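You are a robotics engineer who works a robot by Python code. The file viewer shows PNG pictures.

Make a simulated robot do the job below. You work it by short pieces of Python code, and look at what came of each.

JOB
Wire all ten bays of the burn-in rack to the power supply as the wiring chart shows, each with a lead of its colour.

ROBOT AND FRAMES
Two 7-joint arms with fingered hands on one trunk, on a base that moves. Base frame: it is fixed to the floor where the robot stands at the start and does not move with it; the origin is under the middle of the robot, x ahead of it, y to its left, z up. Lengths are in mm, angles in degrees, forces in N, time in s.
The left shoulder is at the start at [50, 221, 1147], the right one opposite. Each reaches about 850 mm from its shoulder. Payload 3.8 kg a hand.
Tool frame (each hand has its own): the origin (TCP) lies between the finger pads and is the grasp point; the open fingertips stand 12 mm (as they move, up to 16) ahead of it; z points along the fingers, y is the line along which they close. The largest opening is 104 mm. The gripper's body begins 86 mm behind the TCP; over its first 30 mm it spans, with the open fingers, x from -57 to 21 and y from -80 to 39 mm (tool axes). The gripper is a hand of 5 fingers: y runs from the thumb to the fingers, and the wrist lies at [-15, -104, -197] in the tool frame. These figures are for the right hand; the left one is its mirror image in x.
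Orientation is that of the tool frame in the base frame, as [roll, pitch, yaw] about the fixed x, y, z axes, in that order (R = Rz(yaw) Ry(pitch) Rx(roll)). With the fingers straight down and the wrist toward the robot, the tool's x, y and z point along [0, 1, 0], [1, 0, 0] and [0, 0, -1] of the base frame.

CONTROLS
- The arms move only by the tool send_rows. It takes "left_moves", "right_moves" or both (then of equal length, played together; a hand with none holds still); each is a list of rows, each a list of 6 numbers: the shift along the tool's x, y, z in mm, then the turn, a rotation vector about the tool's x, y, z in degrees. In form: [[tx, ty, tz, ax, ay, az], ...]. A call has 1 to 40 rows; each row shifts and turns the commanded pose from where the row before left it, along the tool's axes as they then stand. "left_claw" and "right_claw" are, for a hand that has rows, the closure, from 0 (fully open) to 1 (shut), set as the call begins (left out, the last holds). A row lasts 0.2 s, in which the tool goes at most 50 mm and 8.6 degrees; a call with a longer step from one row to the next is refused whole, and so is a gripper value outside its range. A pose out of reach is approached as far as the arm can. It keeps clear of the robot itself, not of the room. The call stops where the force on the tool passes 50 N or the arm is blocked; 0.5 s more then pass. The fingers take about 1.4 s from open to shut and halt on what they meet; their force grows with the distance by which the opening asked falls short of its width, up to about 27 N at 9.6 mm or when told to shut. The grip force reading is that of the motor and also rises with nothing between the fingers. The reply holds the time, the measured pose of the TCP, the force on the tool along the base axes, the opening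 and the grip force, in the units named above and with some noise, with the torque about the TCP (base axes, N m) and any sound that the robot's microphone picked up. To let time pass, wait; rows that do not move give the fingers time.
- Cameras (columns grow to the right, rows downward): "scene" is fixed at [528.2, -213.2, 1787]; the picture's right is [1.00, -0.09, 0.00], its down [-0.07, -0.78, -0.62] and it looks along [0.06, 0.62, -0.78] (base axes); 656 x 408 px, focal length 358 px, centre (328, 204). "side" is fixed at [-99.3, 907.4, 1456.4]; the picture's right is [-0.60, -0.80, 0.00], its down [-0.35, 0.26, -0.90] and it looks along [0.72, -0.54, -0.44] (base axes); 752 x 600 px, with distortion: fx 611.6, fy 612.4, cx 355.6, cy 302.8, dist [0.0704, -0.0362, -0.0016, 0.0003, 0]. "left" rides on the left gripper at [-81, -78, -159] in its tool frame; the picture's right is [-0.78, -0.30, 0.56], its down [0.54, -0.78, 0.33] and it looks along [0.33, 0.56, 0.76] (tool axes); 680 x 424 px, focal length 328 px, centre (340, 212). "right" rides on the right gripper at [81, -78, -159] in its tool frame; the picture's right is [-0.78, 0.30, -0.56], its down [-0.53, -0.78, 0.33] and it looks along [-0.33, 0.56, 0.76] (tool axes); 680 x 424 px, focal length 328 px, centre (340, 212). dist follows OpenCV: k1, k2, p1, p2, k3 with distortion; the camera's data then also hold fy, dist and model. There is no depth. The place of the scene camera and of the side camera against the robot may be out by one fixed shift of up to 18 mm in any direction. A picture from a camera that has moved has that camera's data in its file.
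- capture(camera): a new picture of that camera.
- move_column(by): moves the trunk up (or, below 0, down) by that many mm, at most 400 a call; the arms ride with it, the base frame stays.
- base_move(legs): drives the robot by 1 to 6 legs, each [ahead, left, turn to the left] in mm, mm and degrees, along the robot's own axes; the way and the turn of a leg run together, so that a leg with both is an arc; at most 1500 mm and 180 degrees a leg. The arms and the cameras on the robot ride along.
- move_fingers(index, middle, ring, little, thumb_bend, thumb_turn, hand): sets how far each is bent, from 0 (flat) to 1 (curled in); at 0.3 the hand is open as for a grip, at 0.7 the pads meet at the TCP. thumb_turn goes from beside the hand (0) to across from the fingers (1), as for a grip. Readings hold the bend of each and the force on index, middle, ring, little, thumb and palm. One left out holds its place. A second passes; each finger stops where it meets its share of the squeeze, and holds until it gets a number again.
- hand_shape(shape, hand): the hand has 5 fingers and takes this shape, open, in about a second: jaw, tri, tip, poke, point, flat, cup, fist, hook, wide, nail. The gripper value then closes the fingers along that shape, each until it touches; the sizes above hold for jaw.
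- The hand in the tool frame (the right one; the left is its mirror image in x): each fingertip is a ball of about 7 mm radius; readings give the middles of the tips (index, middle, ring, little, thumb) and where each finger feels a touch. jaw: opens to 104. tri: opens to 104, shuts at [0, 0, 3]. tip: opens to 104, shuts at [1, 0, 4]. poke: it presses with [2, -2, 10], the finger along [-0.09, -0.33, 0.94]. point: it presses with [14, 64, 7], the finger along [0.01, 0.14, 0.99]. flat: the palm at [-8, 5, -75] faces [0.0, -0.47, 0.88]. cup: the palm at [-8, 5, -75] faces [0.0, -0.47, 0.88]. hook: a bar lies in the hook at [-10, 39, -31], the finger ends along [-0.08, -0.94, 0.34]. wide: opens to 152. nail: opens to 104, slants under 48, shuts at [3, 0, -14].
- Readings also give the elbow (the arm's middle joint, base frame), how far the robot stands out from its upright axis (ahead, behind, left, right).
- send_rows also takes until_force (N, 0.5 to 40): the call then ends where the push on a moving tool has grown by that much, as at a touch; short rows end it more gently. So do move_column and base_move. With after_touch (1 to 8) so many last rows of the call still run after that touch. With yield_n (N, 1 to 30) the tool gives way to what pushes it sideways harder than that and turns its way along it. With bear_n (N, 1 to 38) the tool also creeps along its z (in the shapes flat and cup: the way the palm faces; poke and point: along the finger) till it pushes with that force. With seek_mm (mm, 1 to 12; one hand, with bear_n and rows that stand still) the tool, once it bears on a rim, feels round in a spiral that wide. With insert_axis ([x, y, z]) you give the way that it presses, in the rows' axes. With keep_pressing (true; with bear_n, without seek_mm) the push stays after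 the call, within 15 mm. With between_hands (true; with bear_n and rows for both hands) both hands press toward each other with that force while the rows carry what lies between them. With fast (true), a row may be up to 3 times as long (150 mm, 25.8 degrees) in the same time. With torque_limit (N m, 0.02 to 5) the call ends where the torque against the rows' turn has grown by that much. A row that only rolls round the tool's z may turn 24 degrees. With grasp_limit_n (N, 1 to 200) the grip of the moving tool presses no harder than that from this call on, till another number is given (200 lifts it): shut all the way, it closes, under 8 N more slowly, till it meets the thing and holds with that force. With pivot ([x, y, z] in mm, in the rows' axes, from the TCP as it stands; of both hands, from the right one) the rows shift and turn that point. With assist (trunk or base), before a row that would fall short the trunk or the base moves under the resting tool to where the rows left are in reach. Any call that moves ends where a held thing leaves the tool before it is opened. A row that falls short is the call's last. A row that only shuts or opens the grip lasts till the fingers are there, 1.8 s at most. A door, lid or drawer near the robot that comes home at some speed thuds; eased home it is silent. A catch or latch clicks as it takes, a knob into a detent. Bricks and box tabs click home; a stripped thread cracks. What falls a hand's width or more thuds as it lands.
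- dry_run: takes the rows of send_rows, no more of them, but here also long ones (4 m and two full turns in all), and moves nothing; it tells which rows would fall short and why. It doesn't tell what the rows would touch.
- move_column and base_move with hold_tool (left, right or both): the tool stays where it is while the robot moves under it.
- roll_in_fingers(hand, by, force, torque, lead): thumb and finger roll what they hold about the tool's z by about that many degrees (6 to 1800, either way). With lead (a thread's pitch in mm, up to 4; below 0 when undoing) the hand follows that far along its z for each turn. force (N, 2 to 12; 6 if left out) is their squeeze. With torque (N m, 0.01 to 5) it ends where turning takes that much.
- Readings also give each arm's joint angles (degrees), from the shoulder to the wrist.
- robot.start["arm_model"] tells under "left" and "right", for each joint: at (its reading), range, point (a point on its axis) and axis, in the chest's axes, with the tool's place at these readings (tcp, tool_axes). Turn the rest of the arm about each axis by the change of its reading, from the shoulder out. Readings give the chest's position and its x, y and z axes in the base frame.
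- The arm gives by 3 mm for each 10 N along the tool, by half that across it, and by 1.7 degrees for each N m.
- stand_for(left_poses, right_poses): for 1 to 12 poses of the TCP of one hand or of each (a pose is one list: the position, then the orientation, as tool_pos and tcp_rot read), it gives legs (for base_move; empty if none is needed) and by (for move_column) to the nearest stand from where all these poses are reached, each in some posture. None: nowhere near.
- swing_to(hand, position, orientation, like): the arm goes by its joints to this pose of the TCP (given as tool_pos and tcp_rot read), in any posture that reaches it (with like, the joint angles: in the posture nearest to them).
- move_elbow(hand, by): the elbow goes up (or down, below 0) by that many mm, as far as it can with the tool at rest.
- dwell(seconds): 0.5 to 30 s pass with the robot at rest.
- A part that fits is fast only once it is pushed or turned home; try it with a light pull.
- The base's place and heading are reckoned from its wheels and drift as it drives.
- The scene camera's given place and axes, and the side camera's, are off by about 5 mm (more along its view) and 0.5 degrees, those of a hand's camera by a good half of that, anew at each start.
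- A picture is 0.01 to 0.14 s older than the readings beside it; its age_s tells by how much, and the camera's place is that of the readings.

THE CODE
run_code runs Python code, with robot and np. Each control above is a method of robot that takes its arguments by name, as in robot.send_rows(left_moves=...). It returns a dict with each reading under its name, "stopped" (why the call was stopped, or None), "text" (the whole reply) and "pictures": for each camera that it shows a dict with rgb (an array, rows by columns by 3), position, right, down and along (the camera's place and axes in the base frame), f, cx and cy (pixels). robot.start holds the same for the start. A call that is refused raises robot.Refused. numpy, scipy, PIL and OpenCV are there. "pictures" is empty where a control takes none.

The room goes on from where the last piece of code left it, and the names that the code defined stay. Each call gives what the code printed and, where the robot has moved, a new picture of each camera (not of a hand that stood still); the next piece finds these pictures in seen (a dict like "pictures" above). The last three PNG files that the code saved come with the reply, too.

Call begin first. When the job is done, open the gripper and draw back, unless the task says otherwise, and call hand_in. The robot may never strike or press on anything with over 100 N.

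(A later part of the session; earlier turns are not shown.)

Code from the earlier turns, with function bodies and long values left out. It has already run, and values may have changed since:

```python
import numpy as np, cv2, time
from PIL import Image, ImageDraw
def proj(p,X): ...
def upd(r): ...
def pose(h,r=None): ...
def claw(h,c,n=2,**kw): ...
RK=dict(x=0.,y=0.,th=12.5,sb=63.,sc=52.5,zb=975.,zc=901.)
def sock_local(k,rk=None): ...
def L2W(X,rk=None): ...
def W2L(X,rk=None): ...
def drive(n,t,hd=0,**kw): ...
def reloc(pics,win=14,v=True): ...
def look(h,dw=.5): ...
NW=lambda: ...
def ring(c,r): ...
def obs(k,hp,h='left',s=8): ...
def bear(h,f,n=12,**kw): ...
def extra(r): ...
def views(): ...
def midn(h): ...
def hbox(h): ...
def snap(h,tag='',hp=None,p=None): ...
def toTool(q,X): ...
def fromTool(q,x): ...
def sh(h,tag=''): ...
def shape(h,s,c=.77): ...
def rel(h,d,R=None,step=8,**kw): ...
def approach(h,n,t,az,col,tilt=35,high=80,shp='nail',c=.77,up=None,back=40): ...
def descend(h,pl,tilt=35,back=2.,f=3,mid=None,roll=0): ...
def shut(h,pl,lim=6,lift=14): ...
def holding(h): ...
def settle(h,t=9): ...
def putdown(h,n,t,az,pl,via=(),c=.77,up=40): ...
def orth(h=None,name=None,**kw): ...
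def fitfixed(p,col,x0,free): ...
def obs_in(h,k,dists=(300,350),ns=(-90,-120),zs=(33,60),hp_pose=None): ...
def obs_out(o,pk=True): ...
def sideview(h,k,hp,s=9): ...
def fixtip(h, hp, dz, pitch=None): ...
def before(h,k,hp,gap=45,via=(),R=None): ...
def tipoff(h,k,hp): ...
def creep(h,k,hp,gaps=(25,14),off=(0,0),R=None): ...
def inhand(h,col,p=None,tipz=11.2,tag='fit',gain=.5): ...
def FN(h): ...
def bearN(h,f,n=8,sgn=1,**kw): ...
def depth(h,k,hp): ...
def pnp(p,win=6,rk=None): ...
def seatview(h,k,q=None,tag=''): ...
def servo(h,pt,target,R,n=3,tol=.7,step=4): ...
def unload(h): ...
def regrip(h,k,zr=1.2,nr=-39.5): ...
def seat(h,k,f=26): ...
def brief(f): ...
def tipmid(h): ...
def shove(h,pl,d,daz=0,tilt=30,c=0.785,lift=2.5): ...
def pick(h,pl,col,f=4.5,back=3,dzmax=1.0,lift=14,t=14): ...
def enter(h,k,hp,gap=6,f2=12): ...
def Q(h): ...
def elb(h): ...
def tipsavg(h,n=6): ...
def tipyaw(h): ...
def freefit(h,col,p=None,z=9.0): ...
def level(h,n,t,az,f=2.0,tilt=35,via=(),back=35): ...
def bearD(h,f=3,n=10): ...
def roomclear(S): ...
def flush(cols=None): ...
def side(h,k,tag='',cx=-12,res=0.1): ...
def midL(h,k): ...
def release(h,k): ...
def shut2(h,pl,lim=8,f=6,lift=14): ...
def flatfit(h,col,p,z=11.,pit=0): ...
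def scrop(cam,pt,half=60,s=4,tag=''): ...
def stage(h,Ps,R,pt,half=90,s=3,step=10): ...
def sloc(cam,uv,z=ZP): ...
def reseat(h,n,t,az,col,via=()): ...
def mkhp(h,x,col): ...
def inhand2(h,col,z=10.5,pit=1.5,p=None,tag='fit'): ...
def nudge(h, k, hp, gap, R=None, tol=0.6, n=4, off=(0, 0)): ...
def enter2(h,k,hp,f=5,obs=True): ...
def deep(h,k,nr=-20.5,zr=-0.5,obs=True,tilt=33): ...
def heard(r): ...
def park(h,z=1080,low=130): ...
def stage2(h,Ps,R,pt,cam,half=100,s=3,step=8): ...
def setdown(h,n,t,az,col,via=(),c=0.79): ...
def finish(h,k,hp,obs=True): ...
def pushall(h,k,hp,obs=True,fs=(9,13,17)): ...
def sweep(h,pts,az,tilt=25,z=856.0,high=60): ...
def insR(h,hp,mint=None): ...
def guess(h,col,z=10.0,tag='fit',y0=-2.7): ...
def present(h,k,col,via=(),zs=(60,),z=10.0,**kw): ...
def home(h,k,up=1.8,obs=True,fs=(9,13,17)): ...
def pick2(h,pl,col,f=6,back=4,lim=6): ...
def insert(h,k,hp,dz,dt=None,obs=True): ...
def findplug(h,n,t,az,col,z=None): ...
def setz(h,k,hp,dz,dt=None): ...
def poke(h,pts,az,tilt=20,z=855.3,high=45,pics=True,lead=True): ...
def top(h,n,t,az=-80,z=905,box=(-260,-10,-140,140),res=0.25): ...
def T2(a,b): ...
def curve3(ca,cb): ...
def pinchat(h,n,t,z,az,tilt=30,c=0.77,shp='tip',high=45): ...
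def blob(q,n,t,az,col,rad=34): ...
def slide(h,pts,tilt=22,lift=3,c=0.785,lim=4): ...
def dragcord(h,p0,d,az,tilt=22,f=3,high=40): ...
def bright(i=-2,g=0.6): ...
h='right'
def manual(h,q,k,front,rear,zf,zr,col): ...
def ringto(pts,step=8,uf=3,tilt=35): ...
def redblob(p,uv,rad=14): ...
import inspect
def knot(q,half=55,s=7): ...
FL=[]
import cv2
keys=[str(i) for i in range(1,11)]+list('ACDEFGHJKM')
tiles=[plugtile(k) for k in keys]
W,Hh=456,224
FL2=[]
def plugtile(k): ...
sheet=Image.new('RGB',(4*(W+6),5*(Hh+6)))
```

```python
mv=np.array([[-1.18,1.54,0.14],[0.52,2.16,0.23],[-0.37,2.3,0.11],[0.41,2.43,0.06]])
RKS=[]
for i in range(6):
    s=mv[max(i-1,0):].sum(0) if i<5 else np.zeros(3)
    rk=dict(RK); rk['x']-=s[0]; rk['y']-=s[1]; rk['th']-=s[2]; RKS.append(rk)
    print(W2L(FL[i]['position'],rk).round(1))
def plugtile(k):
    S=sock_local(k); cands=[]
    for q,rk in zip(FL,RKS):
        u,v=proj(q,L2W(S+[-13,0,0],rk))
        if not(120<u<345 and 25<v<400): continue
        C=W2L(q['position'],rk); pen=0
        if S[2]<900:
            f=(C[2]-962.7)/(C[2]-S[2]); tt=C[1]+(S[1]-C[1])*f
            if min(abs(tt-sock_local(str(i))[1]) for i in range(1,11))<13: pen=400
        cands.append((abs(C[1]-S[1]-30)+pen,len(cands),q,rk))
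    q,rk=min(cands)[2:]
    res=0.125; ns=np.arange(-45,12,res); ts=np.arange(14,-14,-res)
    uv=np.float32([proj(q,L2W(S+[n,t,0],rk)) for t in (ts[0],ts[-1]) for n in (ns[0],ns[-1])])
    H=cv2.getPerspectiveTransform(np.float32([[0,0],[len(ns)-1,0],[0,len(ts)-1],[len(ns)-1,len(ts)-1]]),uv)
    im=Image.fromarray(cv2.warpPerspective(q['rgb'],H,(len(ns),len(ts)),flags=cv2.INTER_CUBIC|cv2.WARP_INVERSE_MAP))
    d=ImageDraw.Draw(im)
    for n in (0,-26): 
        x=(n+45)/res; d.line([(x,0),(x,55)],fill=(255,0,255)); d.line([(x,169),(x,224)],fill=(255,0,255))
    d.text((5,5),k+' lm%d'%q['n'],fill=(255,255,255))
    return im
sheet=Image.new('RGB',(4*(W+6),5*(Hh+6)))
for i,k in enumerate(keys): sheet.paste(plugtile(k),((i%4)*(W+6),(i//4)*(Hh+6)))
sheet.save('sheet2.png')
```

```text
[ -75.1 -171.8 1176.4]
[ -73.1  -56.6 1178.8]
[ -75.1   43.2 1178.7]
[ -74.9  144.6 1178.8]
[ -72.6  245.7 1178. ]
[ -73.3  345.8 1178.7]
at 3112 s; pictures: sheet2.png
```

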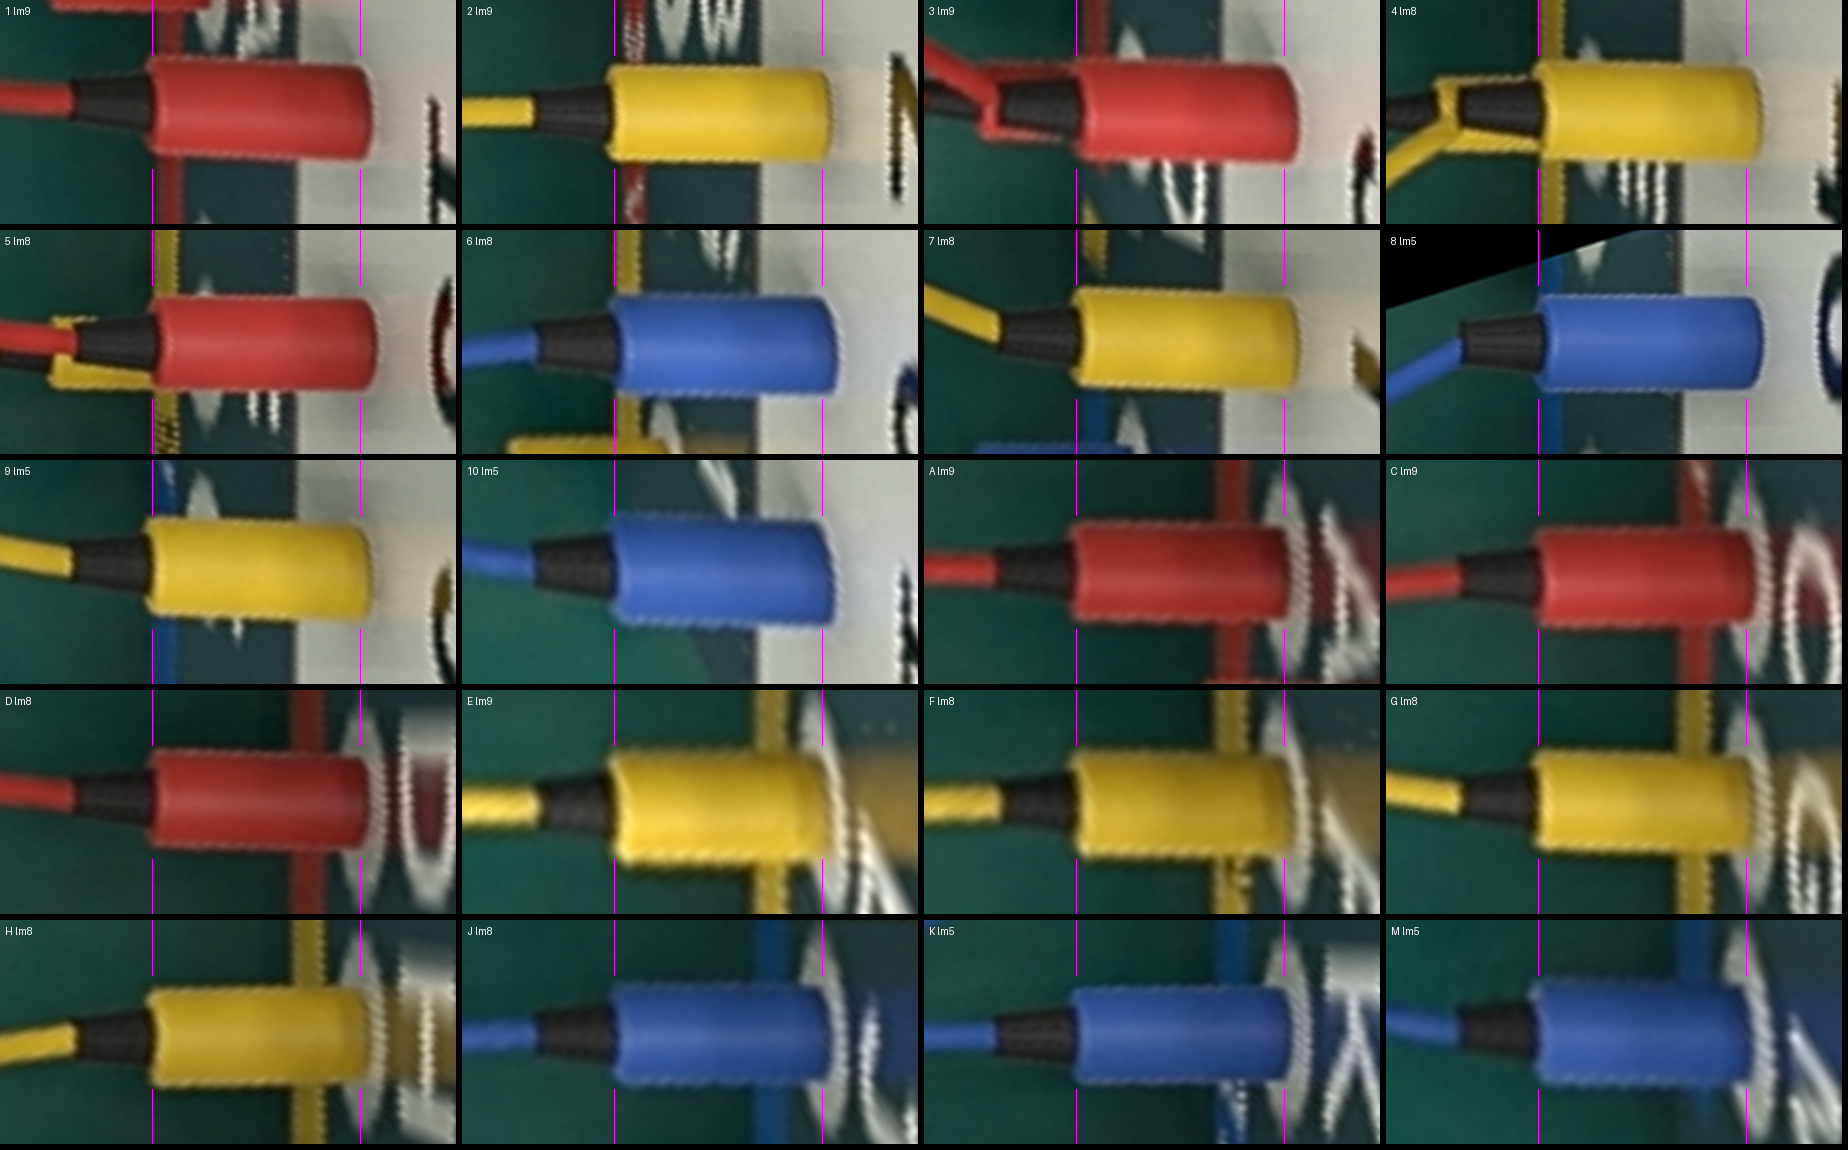

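```python
rel(h,[-120,-40,50],step=20)
park(h)
drive(-840,505)
drive(-840,60)
for hh in ('left','right'):
    upd(robot.hand_shape(shape='jaw',hand=hh)); claw(hh,0.0,6)
r=upd(robot.dwell(seconds=3))
print(r['left_width'],r['right_width'],W2L(pose('left')[0]).round(),W2L(pose('right')[0]).round())
p=robot.capture(camera='scene')['pictures']['scene']
p0=robot.start['pictures']['scene']
a=Image.fromarray(p0['rgb']).crop((190,0,540,408)).resize((875,1020),Image.LANCZOS); b=Image.fromarray(p['rgb']).crop((190,0,540,408)).resize((875,1020),Image.LANCZOS)
m=Image.new('RGB',(1760,1020)); m.paste(a,(0,0)); m.paste(b,(885,0)); m.save('final_cmp.png')
```

```text
park right None [-3.7, 77.7, 38.1, 135.1, 82.5, -73.7, 65.3]
 q [  30.   44.   18.  135.   64. -104.   56.] [-594.   69.  968.]
base [-841.48  500.53   -0.74] None
base [-841.38   60.71   -0.14] None
95.2 96.0 [-407.  319. 1080.] [-406. -197. 1081.]
at 3133 s; pictures: scene, right, left, side, final_cmp.png
```

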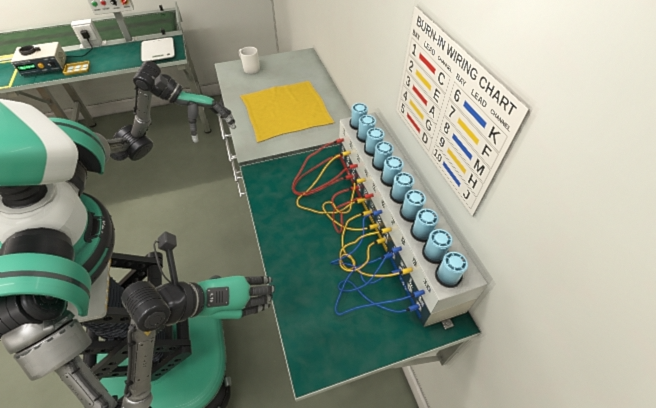

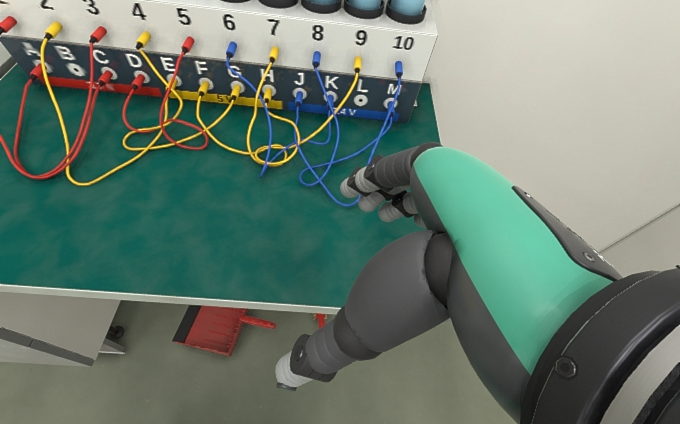

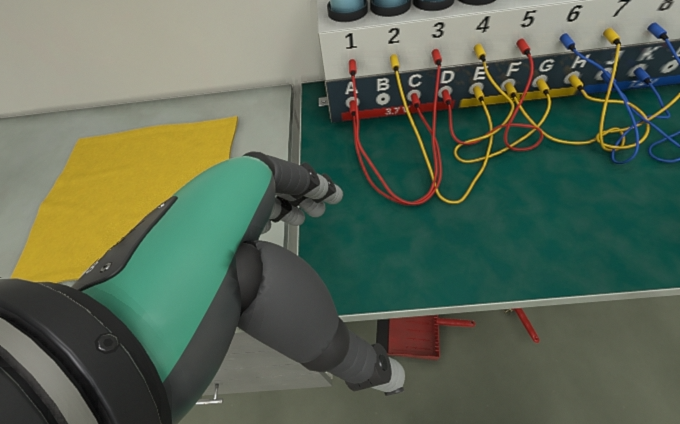

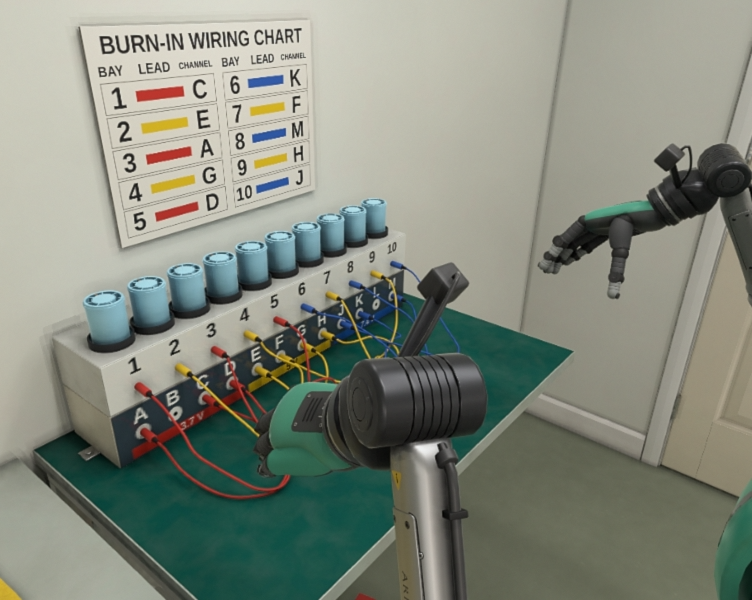

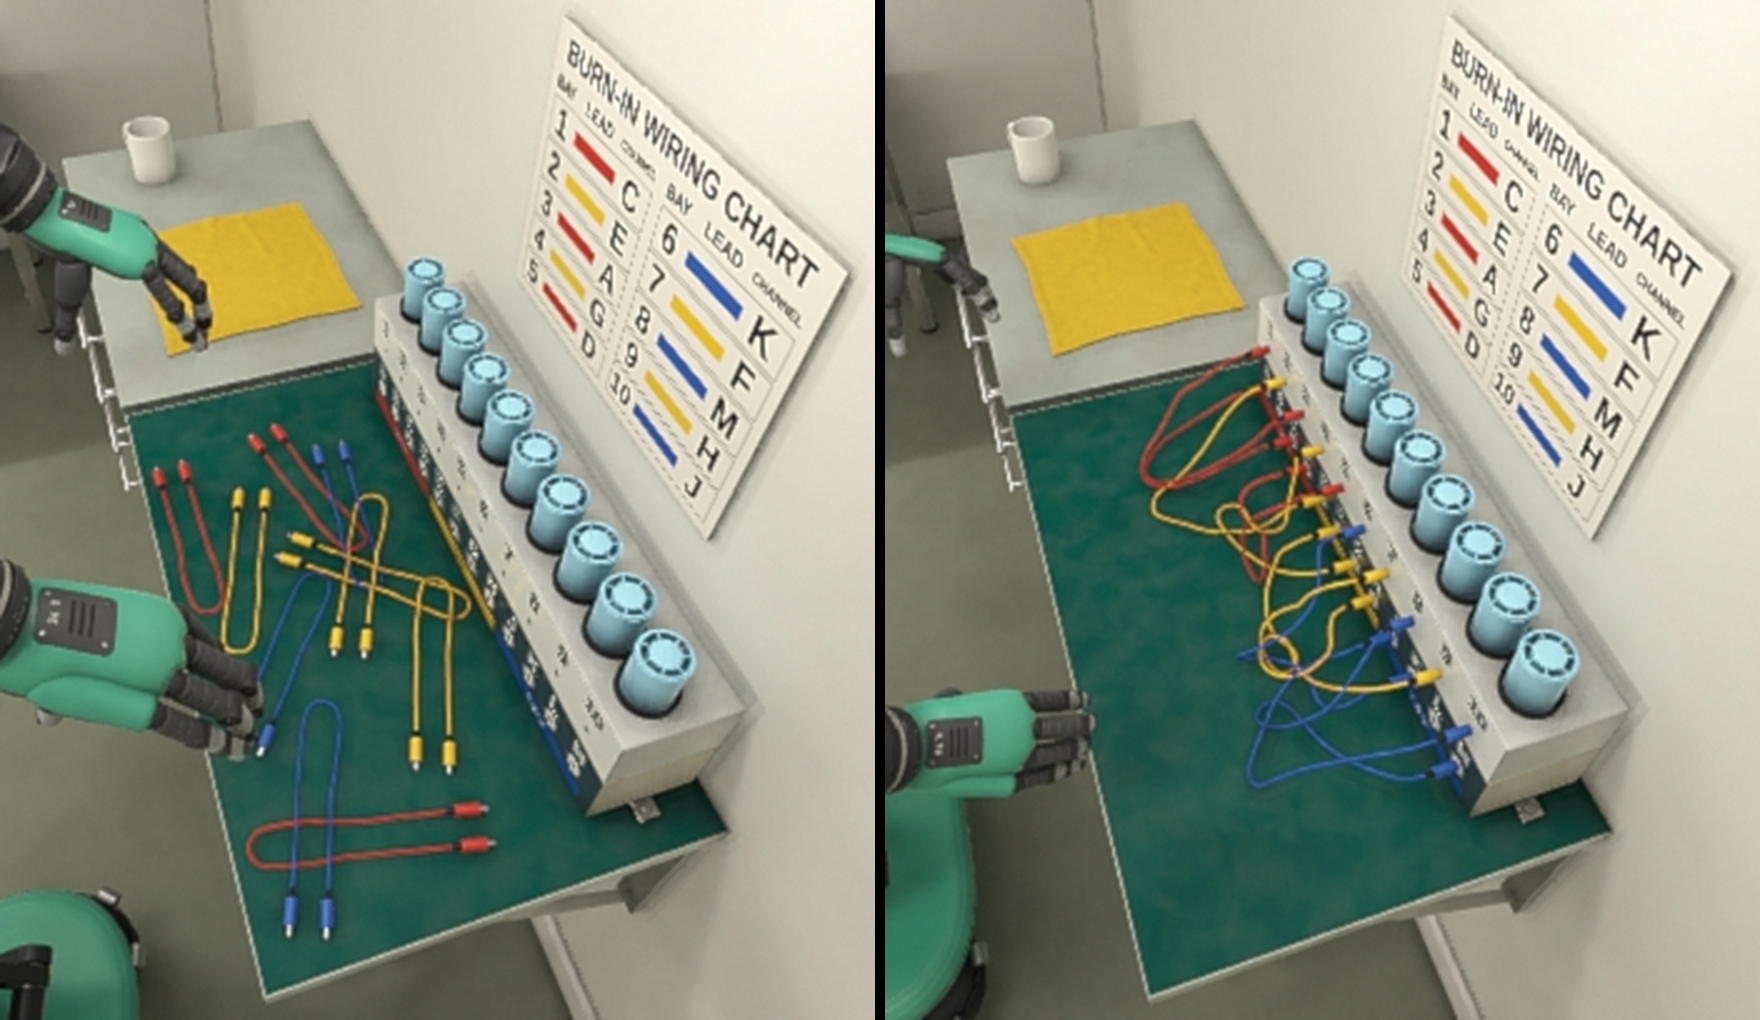

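```python
P0=robot.start['pictures']; print(list(P0))
ps=robot.capture(camera='side')['pictures']['side']
m=Image.new('RGB',(1510,1030))
m.paste(Image.fromarray(P0['side']['rgb']),(0,0)); m.paste(Image.fromarray(ps['rgb']),(756,0))
x=0
for c in ('left','right'):
    if c in P0: m.paste(Image.fromarray(P0[c]['rgb']),(x,604)); x+=756
m.save('final_cmp2.png')
```

```text
['scene', 'right', 'left', 'side']
at 3135 s; pictures: final_cmp2.png
```

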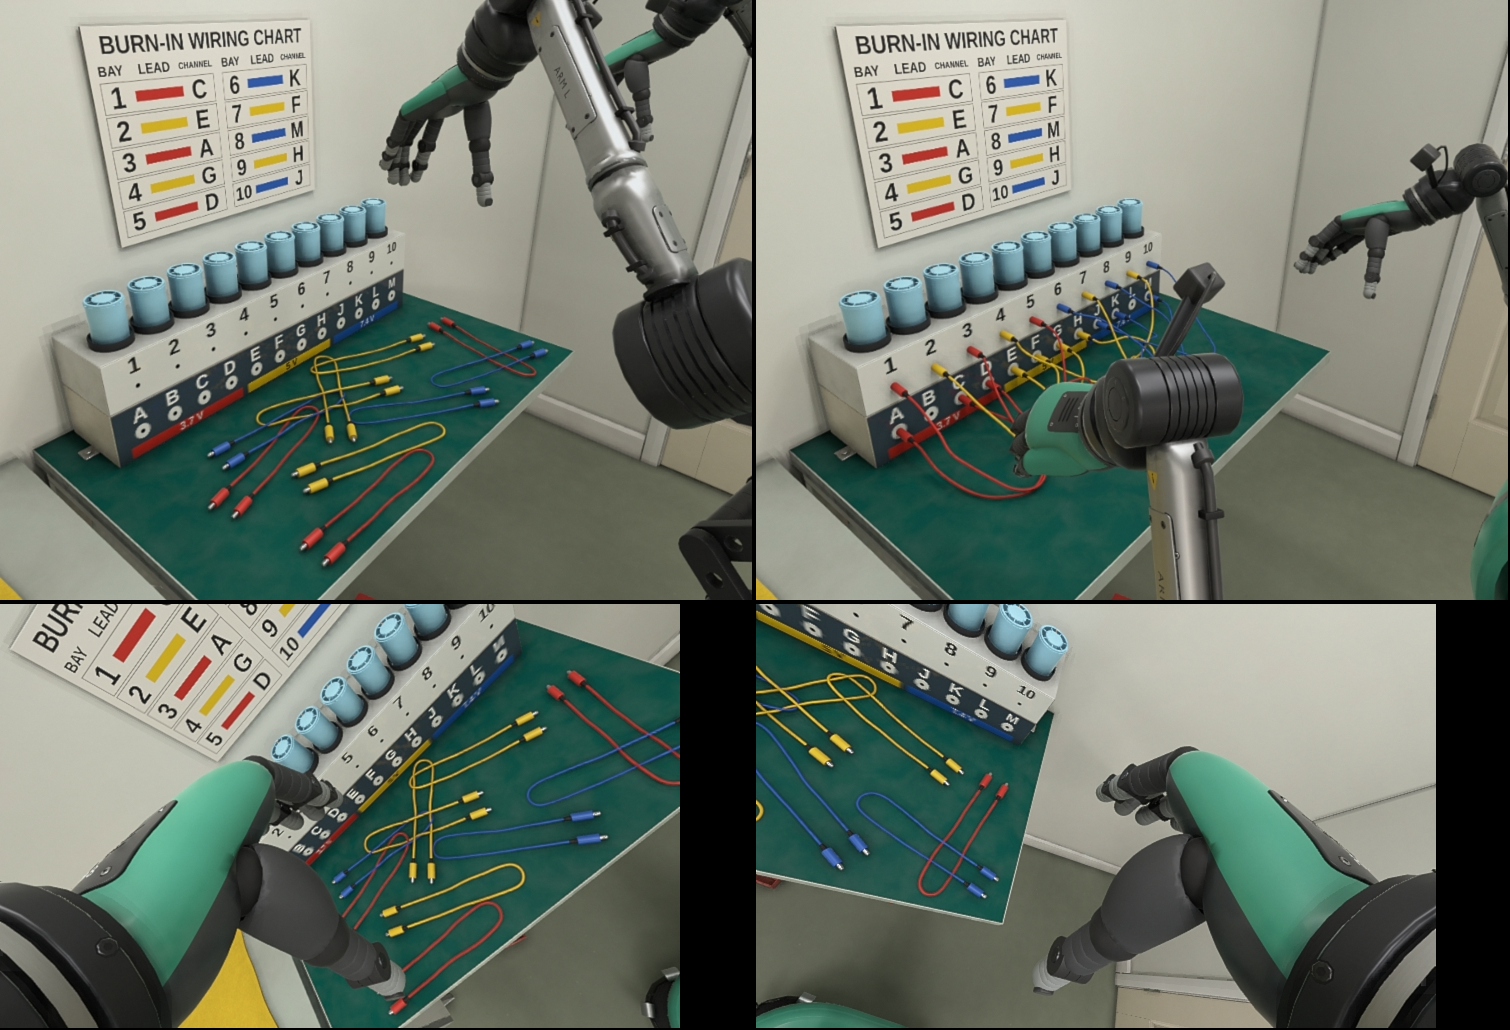

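Request:
hand_in()

```text
Handed in.
```

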